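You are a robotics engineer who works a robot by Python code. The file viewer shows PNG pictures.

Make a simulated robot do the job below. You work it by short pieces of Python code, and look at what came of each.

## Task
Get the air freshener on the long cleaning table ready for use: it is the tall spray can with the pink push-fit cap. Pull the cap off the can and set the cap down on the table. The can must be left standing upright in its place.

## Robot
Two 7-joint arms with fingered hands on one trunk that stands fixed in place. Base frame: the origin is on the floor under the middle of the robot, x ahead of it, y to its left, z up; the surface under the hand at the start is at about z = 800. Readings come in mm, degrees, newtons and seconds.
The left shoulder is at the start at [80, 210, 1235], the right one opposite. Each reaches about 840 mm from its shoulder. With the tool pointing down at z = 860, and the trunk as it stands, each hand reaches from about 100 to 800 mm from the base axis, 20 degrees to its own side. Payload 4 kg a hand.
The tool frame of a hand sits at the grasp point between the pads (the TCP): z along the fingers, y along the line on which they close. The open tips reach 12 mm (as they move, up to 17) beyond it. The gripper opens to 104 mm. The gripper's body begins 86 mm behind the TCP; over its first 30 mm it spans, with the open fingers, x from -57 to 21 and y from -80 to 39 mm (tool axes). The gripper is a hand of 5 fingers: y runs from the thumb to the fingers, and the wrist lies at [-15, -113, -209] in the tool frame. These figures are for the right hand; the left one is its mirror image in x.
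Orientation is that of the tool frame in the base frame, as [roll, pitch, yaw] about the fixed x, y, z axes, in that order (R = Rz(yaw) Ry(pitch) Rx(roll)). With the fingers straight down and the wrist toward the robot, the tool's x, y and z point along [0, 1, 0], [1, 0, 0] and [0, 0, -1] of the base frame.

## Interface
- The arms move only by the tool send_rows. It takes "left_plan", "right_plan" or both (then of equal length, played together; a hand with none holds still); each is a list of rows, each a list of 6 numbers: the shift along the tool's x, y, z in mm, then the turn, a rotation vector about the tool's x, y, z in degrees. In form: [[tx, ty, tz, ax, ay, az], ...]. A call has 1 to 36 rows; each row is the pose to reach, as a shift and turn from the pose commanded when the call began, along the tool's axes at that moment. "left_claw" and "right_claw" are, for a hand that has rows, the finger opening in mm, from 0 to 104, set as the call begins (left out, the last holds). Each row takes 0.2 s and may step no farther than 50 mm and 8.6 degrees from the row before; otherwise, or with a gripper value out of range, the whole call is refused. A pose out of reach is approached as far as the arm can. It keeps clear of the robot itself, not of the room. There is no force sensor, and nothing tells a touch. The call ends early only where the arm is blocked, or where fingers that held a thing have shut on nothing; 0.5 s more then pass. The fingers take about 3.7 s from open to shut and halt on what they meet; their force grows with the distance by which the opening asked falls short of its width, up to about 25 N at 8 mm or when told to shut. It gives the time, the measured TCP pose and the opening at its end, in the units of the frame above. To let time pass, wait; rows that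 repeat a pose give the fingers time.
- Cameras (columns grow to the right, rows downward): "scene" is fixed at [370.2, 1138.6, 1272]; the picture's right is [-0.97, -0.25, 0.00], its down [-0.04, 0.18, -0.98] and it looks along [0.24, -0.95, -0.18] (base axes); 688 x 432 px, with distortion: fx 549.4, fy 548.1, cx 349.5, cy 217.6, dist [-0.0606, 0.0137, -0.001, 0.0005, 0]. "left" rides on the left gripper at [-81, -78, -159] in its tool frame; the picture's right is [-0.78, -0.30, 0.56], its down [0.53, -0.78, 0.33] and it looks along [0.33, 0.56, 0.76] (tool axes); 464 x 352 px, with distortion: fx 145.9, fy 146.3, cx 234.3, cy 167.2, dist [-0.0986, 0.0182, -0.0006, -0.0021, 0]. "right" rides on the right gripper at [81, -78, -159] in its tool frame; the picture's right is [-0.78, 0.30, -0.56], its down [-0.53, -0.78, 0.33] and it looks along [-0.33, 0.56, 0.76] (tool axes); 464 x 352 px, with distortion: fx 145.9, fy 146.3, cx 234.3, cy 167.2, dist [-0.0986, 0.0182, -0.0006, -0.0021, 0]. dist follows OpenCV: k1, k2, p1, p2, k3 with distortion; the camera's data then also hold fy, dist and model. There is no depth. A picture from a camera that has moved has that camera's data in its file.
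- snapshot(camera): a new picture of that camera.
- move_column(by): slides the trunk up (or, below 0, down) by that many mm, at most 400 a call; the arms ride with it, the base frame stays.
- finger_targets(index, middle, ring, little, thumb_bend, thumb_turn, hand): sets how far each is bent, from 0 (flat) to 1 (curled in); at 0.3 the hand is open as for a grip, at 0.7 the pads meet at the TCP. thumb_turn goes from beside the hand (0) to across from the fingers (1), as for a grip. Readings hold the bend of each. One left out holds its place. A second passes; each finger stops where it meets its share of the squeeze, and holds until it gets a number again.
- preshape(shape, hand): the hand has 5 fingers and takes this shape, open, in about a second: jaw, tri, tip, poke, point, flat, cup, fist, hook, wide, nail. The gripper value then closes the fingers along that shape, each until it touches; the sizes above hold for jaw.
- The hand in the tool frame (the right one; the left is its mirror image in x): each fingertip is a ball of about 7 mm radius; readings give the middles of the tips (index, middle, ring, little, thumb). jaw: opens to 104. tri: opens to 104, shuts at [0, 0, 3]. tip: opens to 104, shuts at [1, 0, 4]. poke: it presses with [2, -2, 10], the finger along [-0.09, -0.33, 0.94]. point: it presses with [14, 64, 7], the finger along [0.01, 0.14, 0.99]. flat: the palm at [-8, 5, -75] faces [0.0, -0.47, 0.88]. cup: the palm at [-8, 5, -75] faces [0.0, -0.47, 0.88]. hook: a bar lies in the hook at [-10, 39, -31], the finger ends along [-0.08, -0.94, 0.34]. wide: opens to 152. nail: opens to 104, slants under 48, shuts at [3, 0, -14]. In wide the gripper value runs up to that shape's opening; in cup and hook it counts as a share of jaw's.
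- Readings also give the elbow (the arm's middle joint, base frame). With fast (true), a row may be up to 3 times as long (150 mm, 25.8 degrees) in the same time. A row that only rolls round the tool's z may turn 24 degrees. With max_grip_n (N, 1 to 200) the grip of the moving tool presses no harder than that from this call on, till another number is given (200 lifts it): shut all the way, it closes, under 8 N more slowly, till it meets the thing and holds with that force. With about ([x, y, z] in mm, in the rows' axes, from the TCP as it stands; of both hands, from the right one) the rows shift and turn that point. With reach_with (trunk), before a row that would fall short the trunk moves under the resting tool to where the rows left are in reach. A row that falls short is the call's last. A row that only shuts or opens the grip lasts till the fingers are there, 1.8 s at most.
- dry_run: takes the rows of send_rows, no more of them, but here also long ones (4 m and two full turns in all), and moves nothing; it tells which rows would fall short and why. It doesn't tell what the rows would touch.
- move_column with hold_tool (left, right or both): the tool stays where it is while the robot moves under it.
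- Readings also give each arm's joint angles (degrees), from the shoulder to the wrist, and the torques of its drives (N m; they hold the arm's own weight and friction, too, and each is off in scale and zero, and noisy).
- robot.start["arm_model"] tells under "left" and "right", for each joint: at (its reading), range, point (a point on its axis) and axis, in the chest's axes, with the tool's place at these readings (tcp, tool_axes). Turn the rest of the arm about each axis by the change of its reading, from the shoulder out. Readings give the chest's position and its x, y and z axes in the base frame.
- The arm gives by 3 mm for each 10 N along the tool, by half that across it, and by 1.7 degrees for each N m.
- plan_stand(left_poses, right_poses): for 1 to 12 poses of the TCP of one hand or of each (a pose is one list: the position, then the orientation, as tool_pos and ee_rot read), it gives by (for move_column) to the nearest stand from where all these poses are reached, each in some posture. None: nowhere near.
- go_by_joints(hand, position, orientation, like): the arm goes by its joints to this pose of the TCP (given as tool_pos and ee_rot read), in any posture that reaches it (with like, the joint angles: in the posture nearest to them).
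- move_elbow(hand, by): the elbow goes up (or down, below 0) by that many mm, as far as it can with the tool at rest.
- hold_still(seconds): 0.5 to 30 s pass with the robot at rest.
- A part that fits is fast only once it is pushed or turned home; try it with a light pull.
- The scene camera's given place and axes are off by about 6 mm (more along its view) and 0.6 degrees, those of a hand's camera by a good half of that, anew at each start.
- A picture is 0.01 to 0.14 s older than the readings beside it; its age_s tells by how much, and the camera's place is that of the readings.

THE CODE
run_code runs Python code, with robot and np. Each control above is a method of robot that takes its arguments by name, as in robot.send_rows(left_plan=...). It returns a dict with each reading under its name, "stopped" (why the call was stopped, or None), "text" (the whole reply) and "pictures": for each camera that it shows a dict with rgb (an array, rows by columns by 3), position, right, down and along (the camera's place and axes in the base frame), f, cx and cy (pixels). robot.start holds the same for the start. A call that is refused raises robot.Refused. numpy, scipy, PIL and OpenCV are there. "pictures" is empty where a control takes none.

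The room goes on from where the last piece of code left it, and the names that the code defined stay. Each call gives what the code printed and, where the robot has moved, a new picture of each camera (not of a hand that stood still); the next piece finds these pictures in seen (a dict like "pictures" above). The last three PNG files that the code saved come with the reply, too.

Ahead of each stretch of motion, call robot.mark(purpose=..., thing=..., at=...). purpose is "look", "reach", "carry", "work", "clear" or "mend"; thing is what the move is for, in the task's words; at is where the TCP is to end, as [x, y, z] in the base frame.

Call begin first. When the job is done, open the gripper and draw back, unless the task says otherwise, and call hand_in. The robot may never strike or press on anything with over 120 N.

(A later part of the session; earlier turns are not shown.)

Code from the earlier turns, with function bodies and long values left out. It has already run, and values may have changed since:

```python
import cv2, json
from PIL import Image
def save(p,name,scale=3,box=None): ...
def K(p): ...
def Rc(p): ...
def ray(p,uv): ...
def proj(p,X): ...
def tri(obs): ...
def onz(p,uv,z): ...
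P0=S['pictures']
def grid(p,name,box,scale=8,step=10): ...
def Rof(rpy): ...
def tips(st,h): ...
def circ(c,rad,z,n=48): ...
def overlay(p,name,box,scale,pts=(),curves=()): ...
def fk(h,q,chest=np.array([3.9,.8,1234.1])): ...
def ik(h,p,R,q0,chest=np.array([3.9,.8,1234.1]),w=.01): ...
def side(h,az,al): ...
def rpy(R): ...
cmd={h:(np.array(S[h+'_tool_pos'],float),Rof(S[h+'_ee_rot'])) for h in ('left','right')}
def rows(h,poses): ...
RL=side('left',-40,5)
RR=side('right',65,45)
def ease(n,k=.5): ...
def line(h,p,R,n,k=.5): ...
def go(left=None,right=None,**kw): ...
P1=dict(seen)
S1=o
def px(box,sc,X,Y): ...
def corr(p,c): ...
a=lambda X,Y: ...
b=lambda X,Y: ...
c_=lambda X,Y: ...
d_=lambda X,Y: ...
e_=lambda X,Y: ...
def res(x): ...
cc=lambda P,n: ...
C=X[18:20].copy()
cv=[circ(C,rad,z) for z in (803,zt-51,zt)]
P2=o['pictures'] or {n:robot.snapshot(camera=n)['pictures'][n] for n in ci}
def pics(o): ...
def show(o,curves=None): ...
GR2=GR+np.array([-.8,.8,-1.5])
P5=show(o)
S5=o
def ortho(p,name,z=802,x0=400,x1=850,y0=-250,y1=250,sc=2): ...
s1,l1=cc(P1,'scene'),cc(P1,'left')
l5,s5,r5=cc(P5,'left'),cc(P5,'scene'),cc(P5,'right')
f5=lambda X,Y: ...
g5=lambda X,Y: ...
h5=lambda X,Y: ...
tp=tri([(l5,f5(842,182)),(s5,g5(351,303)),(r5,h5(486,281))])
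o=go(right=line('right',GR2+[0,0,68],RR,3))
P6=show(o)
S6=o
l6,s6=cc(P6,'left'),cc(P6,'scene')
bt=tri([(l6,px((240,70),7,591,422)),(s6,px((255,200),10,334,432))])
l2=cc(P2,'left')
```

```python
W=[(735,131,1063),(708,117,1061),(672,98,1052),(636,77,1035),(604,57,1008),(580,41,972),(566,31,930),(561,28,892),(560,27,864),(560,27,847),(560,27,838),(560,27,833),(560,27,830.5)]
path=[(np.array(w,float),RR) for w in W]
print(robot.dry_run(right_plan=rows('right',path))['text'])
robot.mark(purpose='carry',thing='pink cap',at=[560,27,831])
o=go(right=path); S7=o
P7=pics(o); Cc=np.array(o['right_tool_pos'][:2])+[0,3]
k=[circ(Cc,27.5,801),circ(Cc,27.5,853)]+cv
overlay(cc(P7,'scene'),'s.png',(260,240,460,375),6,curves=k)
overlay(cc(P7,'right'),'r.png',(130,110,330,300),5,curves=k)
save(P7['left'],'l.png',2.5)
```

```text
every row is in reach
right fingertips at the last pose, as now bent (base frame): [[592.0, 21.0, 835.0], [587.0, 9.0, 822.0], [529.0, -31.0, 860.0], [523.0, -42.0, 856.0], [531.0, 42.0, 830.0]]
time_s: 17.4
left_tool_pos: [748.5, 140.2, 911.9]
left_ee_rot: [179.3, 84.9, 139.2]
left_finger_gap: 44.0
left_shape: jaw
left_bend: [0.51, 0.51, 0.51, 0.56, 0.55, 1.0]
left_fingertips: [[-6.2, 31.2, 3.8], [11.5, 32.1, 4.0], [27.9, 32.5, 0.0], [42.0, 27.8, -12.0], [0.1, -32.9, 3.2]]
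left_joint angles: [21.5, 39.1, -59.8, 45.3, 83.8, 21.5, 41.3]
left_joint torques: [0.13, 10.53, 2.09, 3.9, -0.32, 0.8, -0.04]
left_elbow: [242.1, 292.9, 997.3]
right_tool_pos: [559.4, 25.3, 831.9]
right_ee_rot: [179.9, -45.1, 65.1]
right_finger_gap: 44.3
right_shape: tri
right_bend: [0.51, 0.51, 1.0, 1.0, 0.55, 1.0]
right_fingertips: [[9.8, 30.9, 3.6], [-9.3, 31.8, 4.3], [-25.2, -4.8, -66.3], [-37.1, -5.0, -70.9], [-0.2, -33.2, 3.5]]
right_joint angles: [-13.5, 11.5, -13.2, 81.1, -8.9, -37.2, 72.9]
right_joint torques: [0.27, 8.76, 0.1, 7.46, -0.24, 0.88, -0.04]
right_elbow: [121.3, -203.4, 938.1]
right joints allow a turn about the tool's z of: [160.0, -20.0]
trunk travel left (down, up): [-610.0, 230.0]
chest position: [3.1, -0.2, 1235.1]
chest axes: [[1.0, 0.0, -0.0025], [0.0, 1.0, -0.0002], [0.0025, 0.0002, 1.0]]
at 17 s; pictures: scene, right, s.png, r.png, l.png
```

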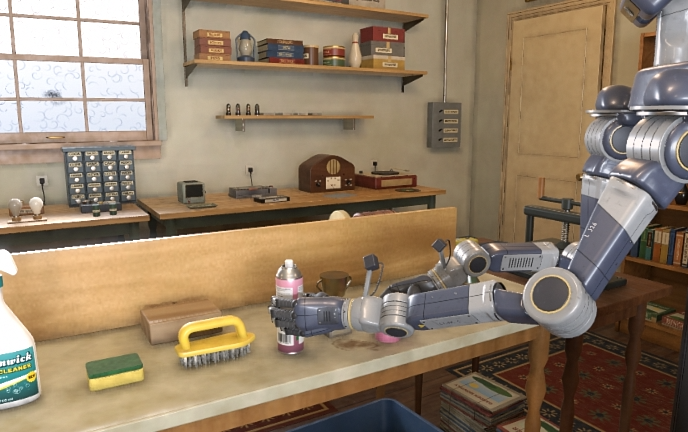

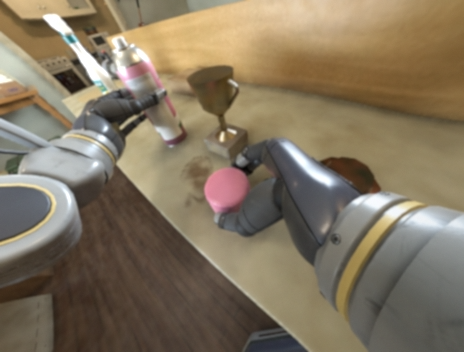

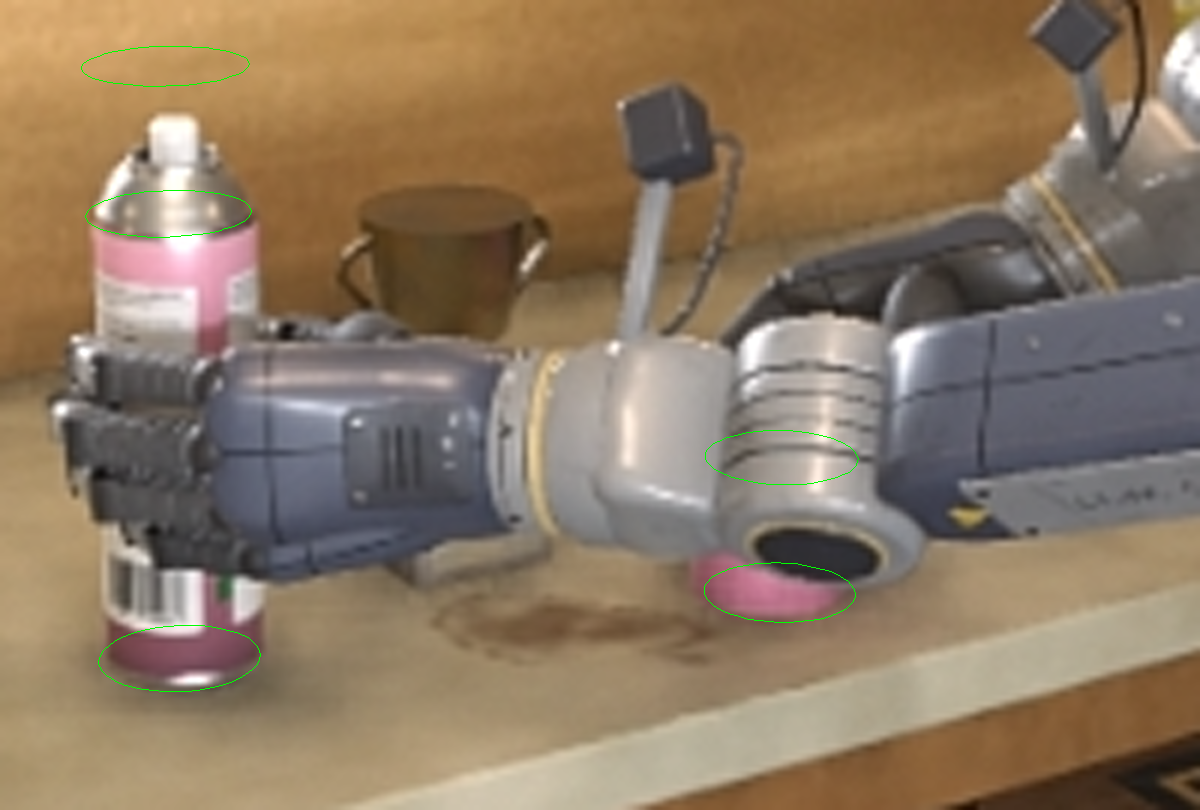

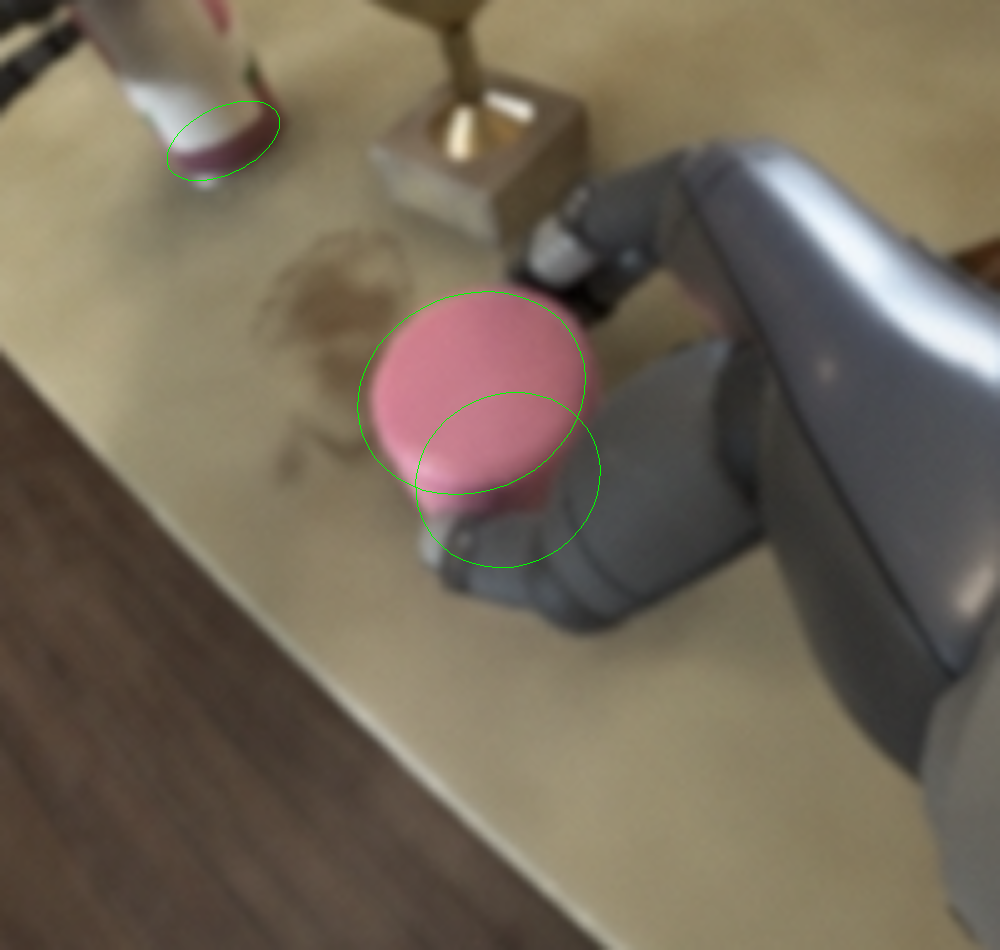

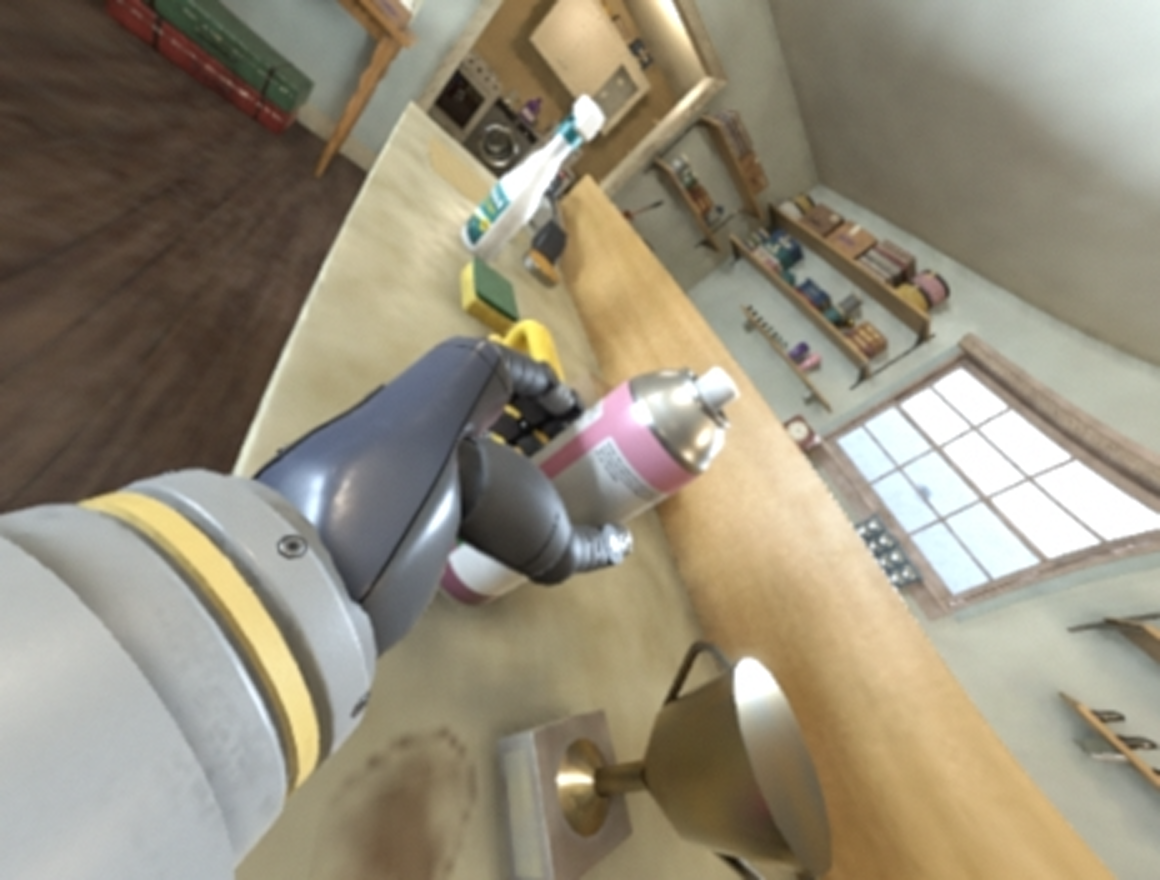

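```python
robot.mark(purpose='carry',thing='pink cap',at=[560,27,829])
o=go(right=[(np.array([560,27,828.3]),RR)]); S8=o
P8=pics(o)
im=np.hstack([np.asarray(P['right']['rgb'])[140:250,185:285] for P in (P6,P7,P8)]); save(im,'r.png',5)
im=np.hstack([np.asarray(P['scene']['rgb'])[320:360,360:420] for P in (P7,P8)]); save(im,'s.png',12)
```

```text
time_s: 18.3
left_tool_pos: [748.9, 140.2, 912.1]
left_ee_rot: [179.3, 84.9, 139.2]
left_finger_gap: 44.0
left_shape: jaw
left_bend: [0.51, 0.51, 0.51, 0.56, 0.55, 1.0]
left_fingertips: [[-6.2, 31.2, 3.8], [11.5, 32.1, 4.0], [27.9, 32.5, 0.0], [42.0, 27.8, -12.0], [0.1, -32.9, 3.2]]
left_joint angles: [21.5, 39.1, -59.8, 45.3, 83.8, 21.6, 41.4]
left_joint torques: [0.39, 10.77, 2.25, 3.81, -0.37, 0.83, 0.01]
left_elbow: [242.5, 294.1, 995.8]
right_tool_pos: [559.6, 25.9, 831.1]
right_ee_rot: [179.7, -45.2, 65.2]
right_finger_gap: 44.3
right_shape: tri
right_bend: [0.51, 0.51, 1.0, 1.0, 0.55, 1.0]
right_fingertips: [[9.8, 30.9, 3.6], [-9.3, 31.8, 4.3], [-25.2, -4.8, -66.3], [-37.1, -5.0, -70.9], [-0.2, -33.2, 3.5]]
right_joint angles: [-13.5, 11.4, -13.2, 80.8, -9.0, -36.8, 73.0]
right_joint torques: [-0.09, 6.5, 0.49, 5.55, -0.28, 0.53, -0.14]
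right_elbow: [121.3, -203.4, 938.1]
right joints allow a turn about the tool's z of: [160.0, -20.0]
trunk travel left (down, up): [-610.0, 230.0]
chest position: [2.9, -0.2, 1235.2]
chest axes: [[1.0, 0.0, -0.0023], [0.0, 1.0, -0.0003], [0.0023, 0.0003, 1.0]]
at 18 s; pictures: scene, r.png, s.png
```

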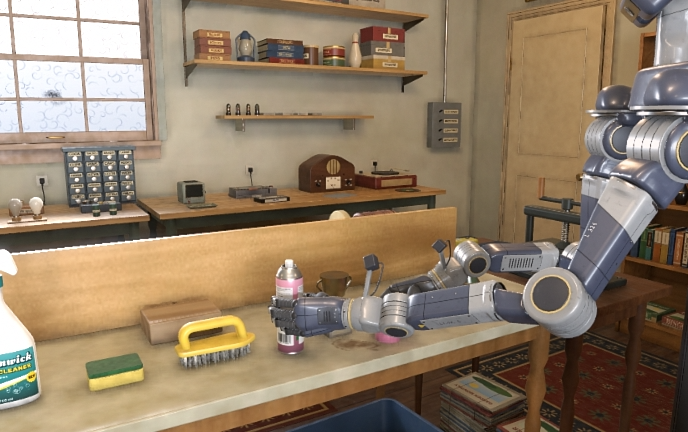

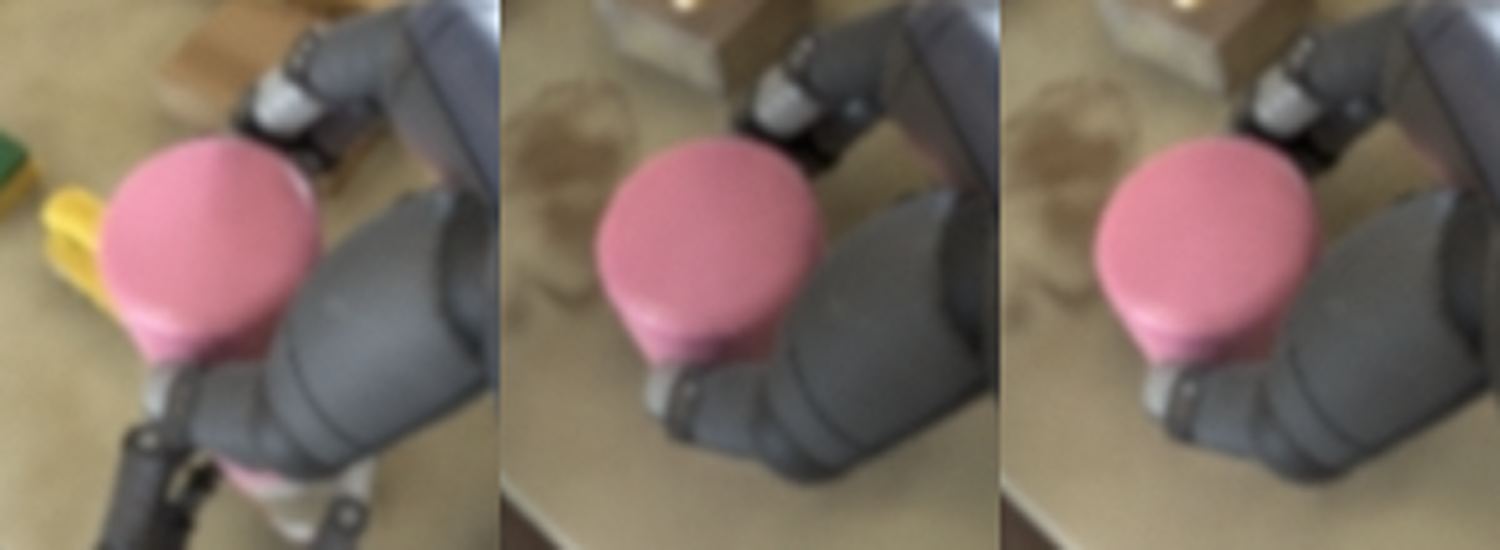

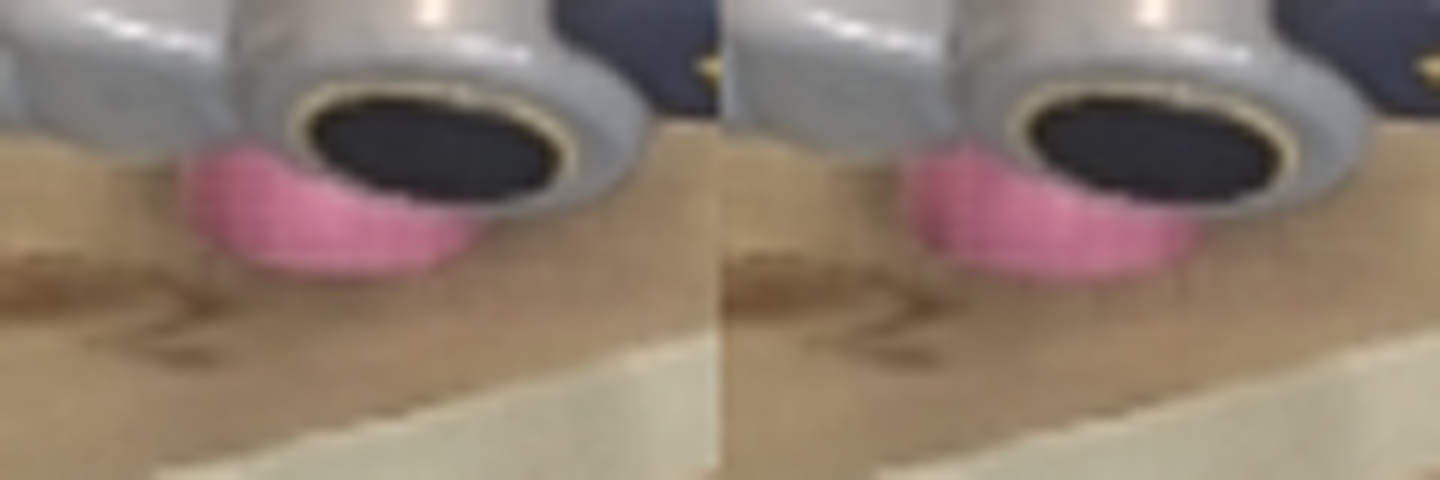

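```python
endR=np.array([560,27,828.3])-RR[:,2]*100+[0,0,70]
endL=cmd['left'][0]-RL[:,2]*150+[0,0,50]
robot.mark(purpose='clear',thing='pink cap and air freshener can',at=[float(v) for v in endR])
o=go(left=[cmd['left']],right=[cmd['right']],left_claw=86,right_claw=82)
P9=pics(o)
save(P9['scene'],'s.png',6,(260,240,460,375)); save(P9['right'],'r.png',3,(60,20,330,280))
```

```text
time_s: 19.9
left_tool_pos: [748.9, 140.6, 911.6]
left_ee_rot: [178.9, 84.9, 138.9]
left_finger_gap: 87.9
left_shape: jaw
left_bend: [0.37, 0.37, 0.37, 0.39, 0.37, 0.98]
left_fingertips: [[-6.0, 50.0, 4.2], [11.6, 50.2, 4.3], [28.0, 50.3, 0.5], [42.7, 49.3, -15.4], [0.1, -50.8, 3.0]]
left_joint angles: [21.6, 39.1, -59.8, 45.4, 83.8, 21.5, 41.3]
left_joint torques: [-0.41, 11.48, 2.25, 4.64, -0.48, 0.98, 0.0]
left_elbow: [242.7, 295.7, 993.3]
right_tool_pos: [560.4, 25.4, 829.1]
right_ee_rot: [179.8, -45.1, 65.0]
right_finger_gap: 84.3
right_shape: tri
right_bend: [0.39, 0.38, 0.95, 0.96, 0.38, 0.99]
right_fingertips: [[8.6, 47.9, 4.3], [-9.2, 48.0, 3.9], [-25.1, -8.0, -55.8], [-35.1, -7.8, -62.0], [1.0, -48.7, 3.6]]
right_joint angles: [-13.5, 11.3, -13.2, 80.7, -9.0, -36.6, 73.0]
right_joint torques: [0.01, 8.29, 0.09, 7.16, -0.19, 0.98, -0.09]
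right_elbow: [119.8, -201.4, 937.1]
left joints allow a turn about the tool's z of: [40.0, -10.0]
right joints allow a turn about the tool's z of: [160.0, -20.0]
trunk travel left (down, up): [-610.0, 230.0]
chest position: [3.2, -0.0, 1235.1]
chest axes: [[1.0, 0.0, -0.0026], [0.0, 1.0, -0.0004], [0.0026, 0.0004, 1.0]]
at 20 s; pictures: scene, right, left, s.png, r.png
```

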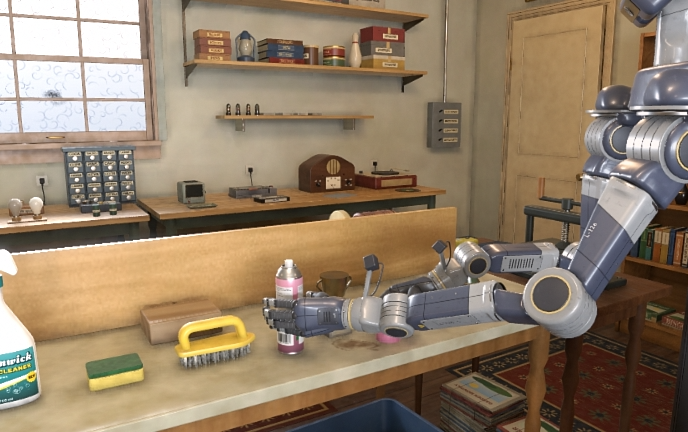

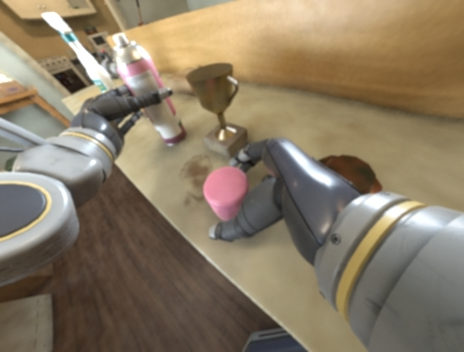

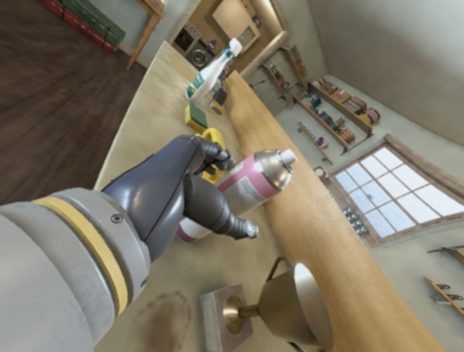

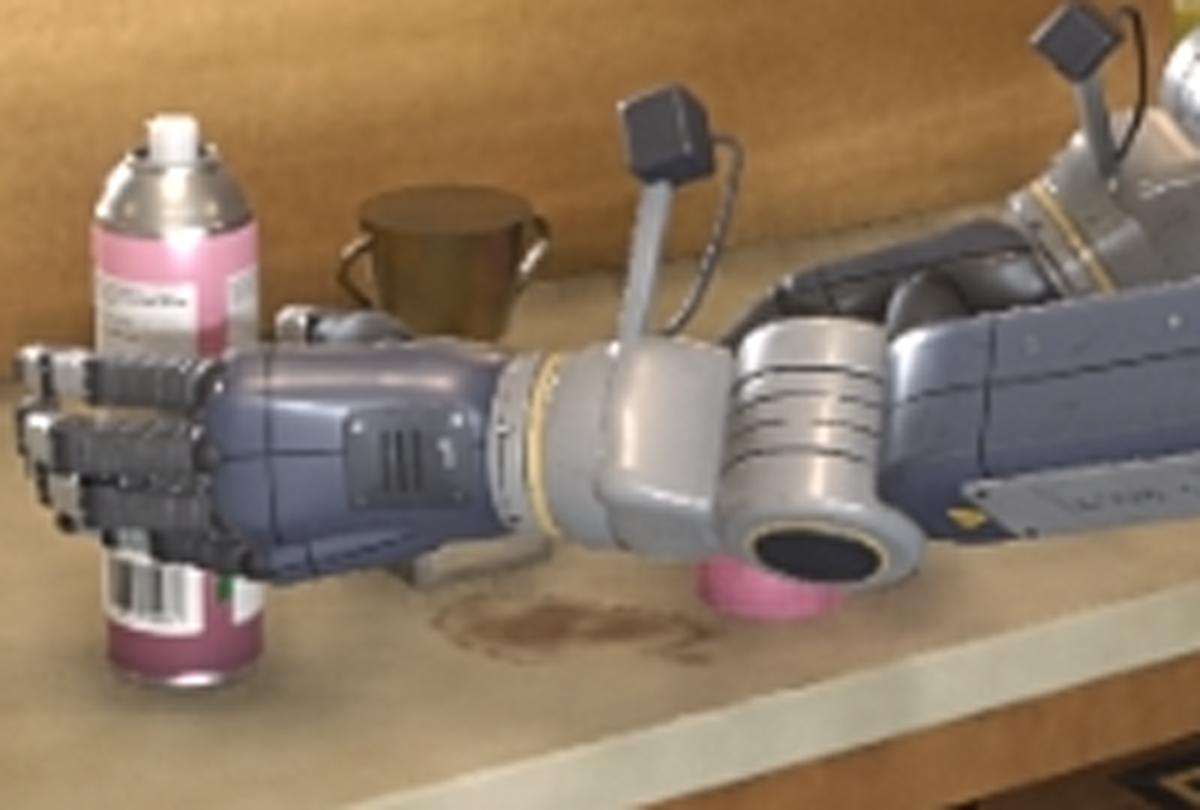

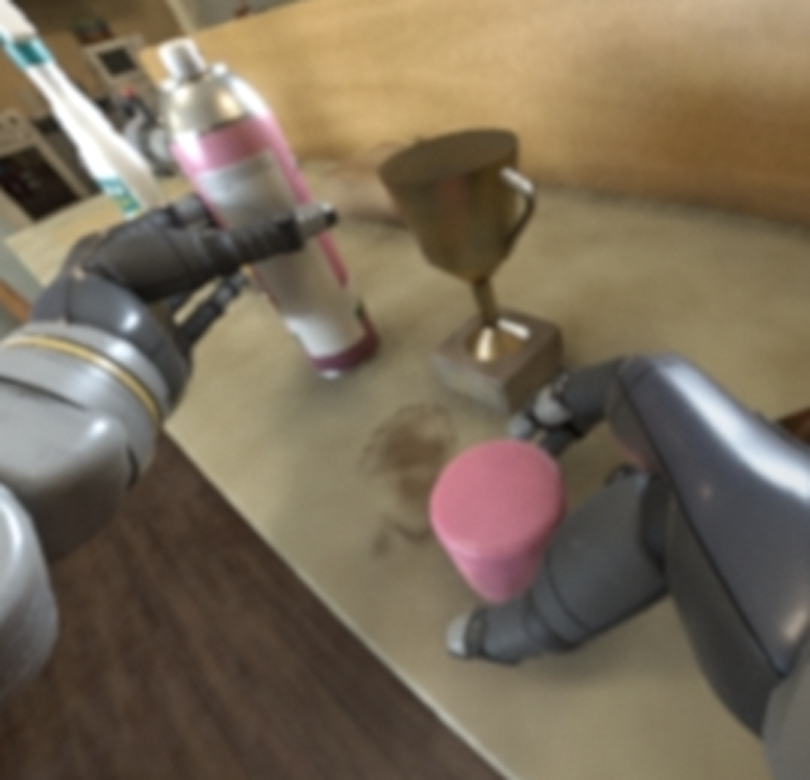

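```python
endL=cmd['left'][0]-RL[:,2]*150+[0,0,80]
pl,pr=line('left',endL,RL,7,.8),line('right',endR,RR,7,.8)
print(robot.dry_run(left_plan=rows('left',pl),right_plan=rows('right',pr))['text'])
robot.mark(purpose='clear',thing='pink cap and air freshener can',at=[float(v) for v in endR])
o=go(pl,pr)
PA=pics(o)
save(np.vstack([np.asarray(P['scene']['rgb'])[225:420,0:520] for P in (P0,PA)]),'s.png',3)
```

```text
every row is in reach
left fingertips at the last pose, as now bent (base frame): [[670.0, 272.0, 1010.0], [669.0, 273.0, 993.0], [665.0, 276.0, 977.0], [652.0, 287.0, 964.0], [604.0, 196.0, 1004.0]]
right fingertips at the last pose, as now bent (base frame): [[577.0, -51.0, 974.0], [572.0, -62.0, 961.0], [498.0, -87.0, 992.0], [493.0, -98.0, 988.0], [486.0, -16.0, 968.0]]
time_s: 21.8
left_tool_pos: [635.1, 238.0, 1005.2]
left_ee_rot: [179.9, 84.9, 140.0]
left_finger_gap: 87.9
left_shape: jaw
left_bend: [0.37, 0.37, 0.37, 0.39, 0.37, 0.98]
left_fingertips: [[-6.0, 50.0, 4.2], [11.6, 50.2, 4.3], [28.0, 50.3, 0.5], [42.7, 49.3, -15.4], [0.1, -50.8, 3.0]]
left_joint angles: [72.0, 36.3, -89.5, 89.7, 141.9, 15.1, -18.2]
left_joint torques: [-0.05, 6.99, 3.52, 4.78, -0.42, -0.38, 0.03]
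left_elbow: [118.1, 386.3, 993.3]
right_tool_pos: [529.0, -38.6, 969.2]
right_ee_rot: [179.8, -45.1, 65.0]
right_finger_gap: 84.3
right_shape: tri
right_bend: [0.39, 0.38, 0.95, 0.96, 0.38, 0.99]
right_fingertips: [[8.6, 47.9, 4.3], [-9.2, 48.0, 3.9], [-24.2, -6.7, -56.1], [-35.1, -7.8, -62.0], [1.0, -48.7, 3.6]]
right_joint angles: [-6.5, 11.4, -9.7, 109.5, 3.2, -64.8, 58.0]
right_joint torques: [0.08, 7.93, 0.14, 5.81, 0.07, 1.11, -0.06]
right_elbow: [121.2, -208.3, 936.0]
left joints allow a turn about the tool's z of: [10.0, -20.0]
right joints allow a turn about the tool's z of: [70.0, -230.0]
trunk travel left (down, up): [-610.0, 230.0]
chest position: [2.2, 1.0, 1236.0]
chest axes: [[1.0, 0.0, -0.0021], [0.0, 1.0, -0.0007], [0.0021, 0.0007, 1.0]]
at 22 s; pictures: scene, right, left, s.png
```

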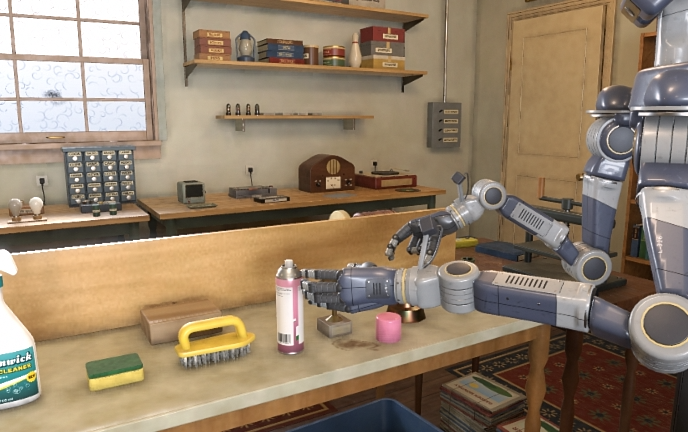

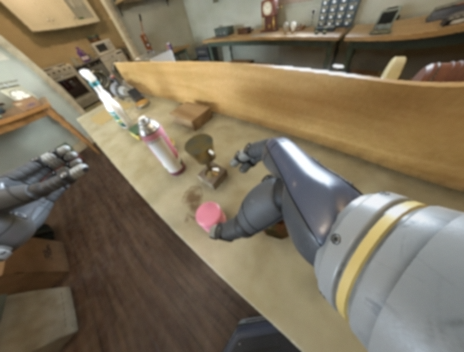

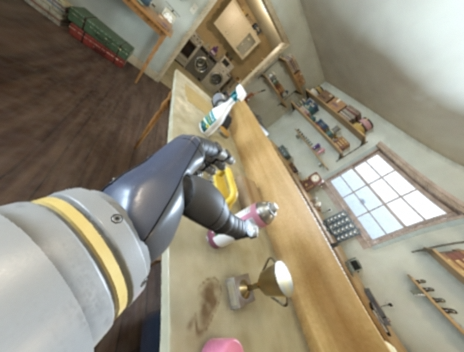

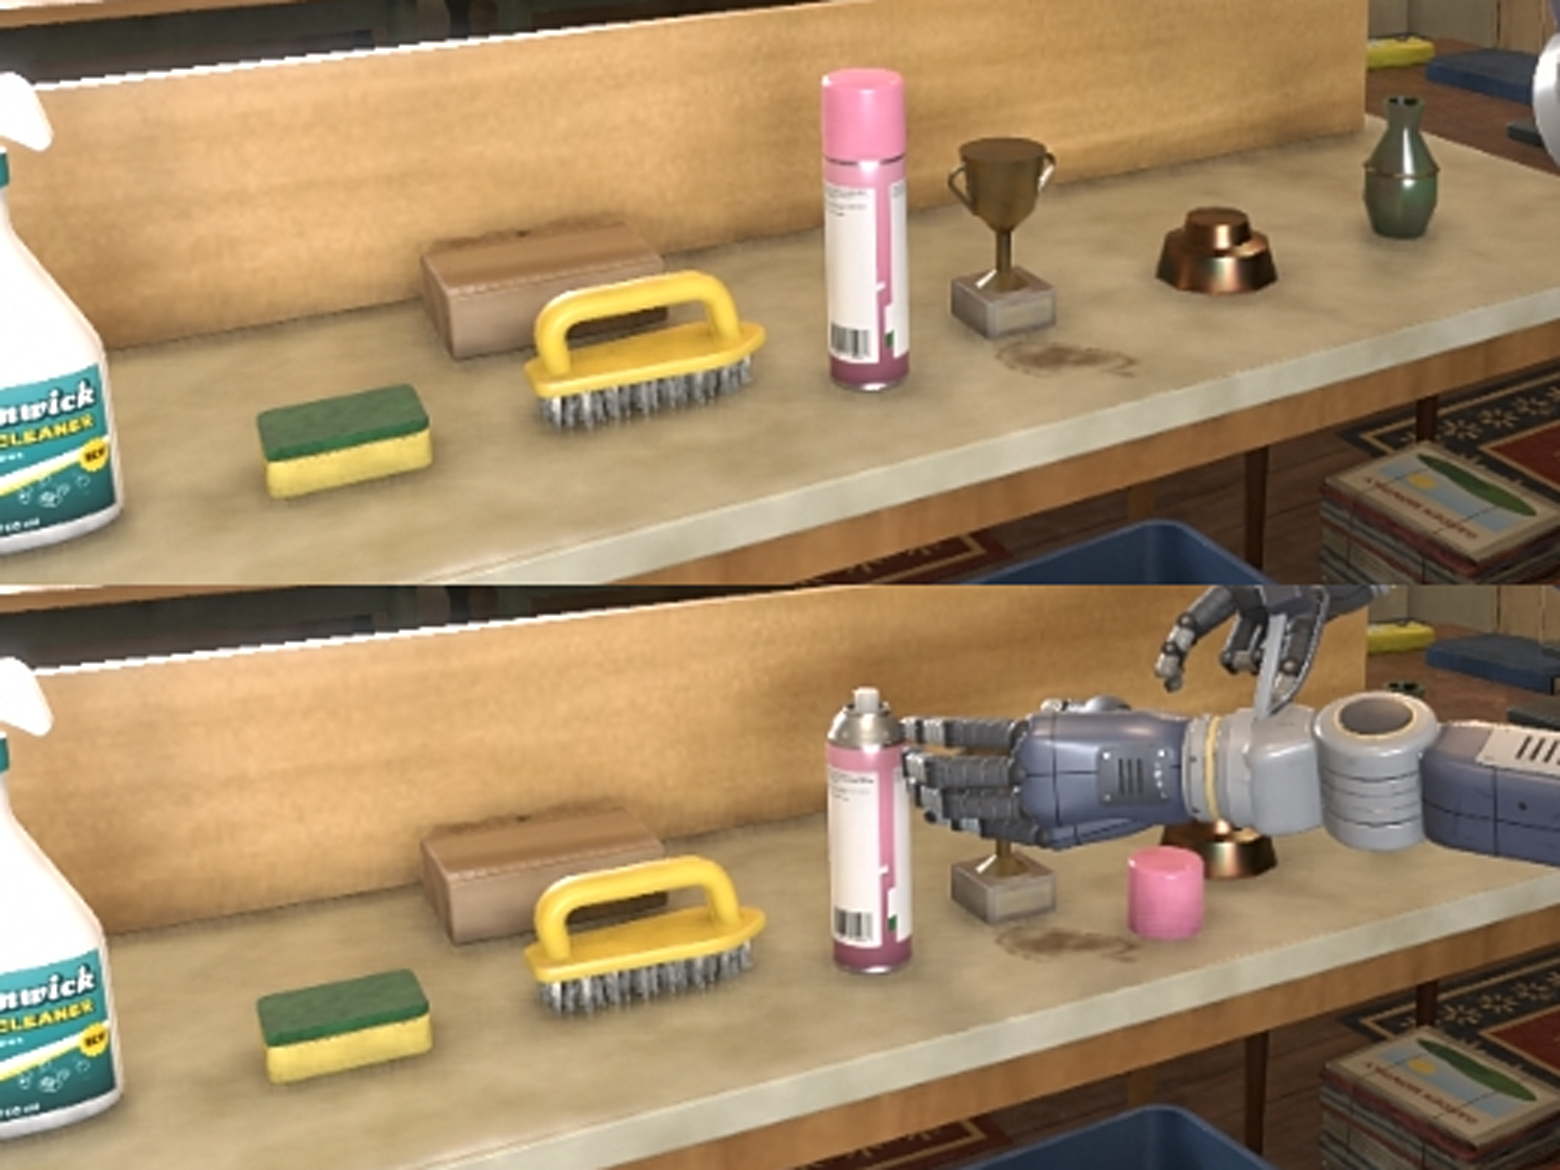

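Request:
hand_in()

```text
Handed in.
```

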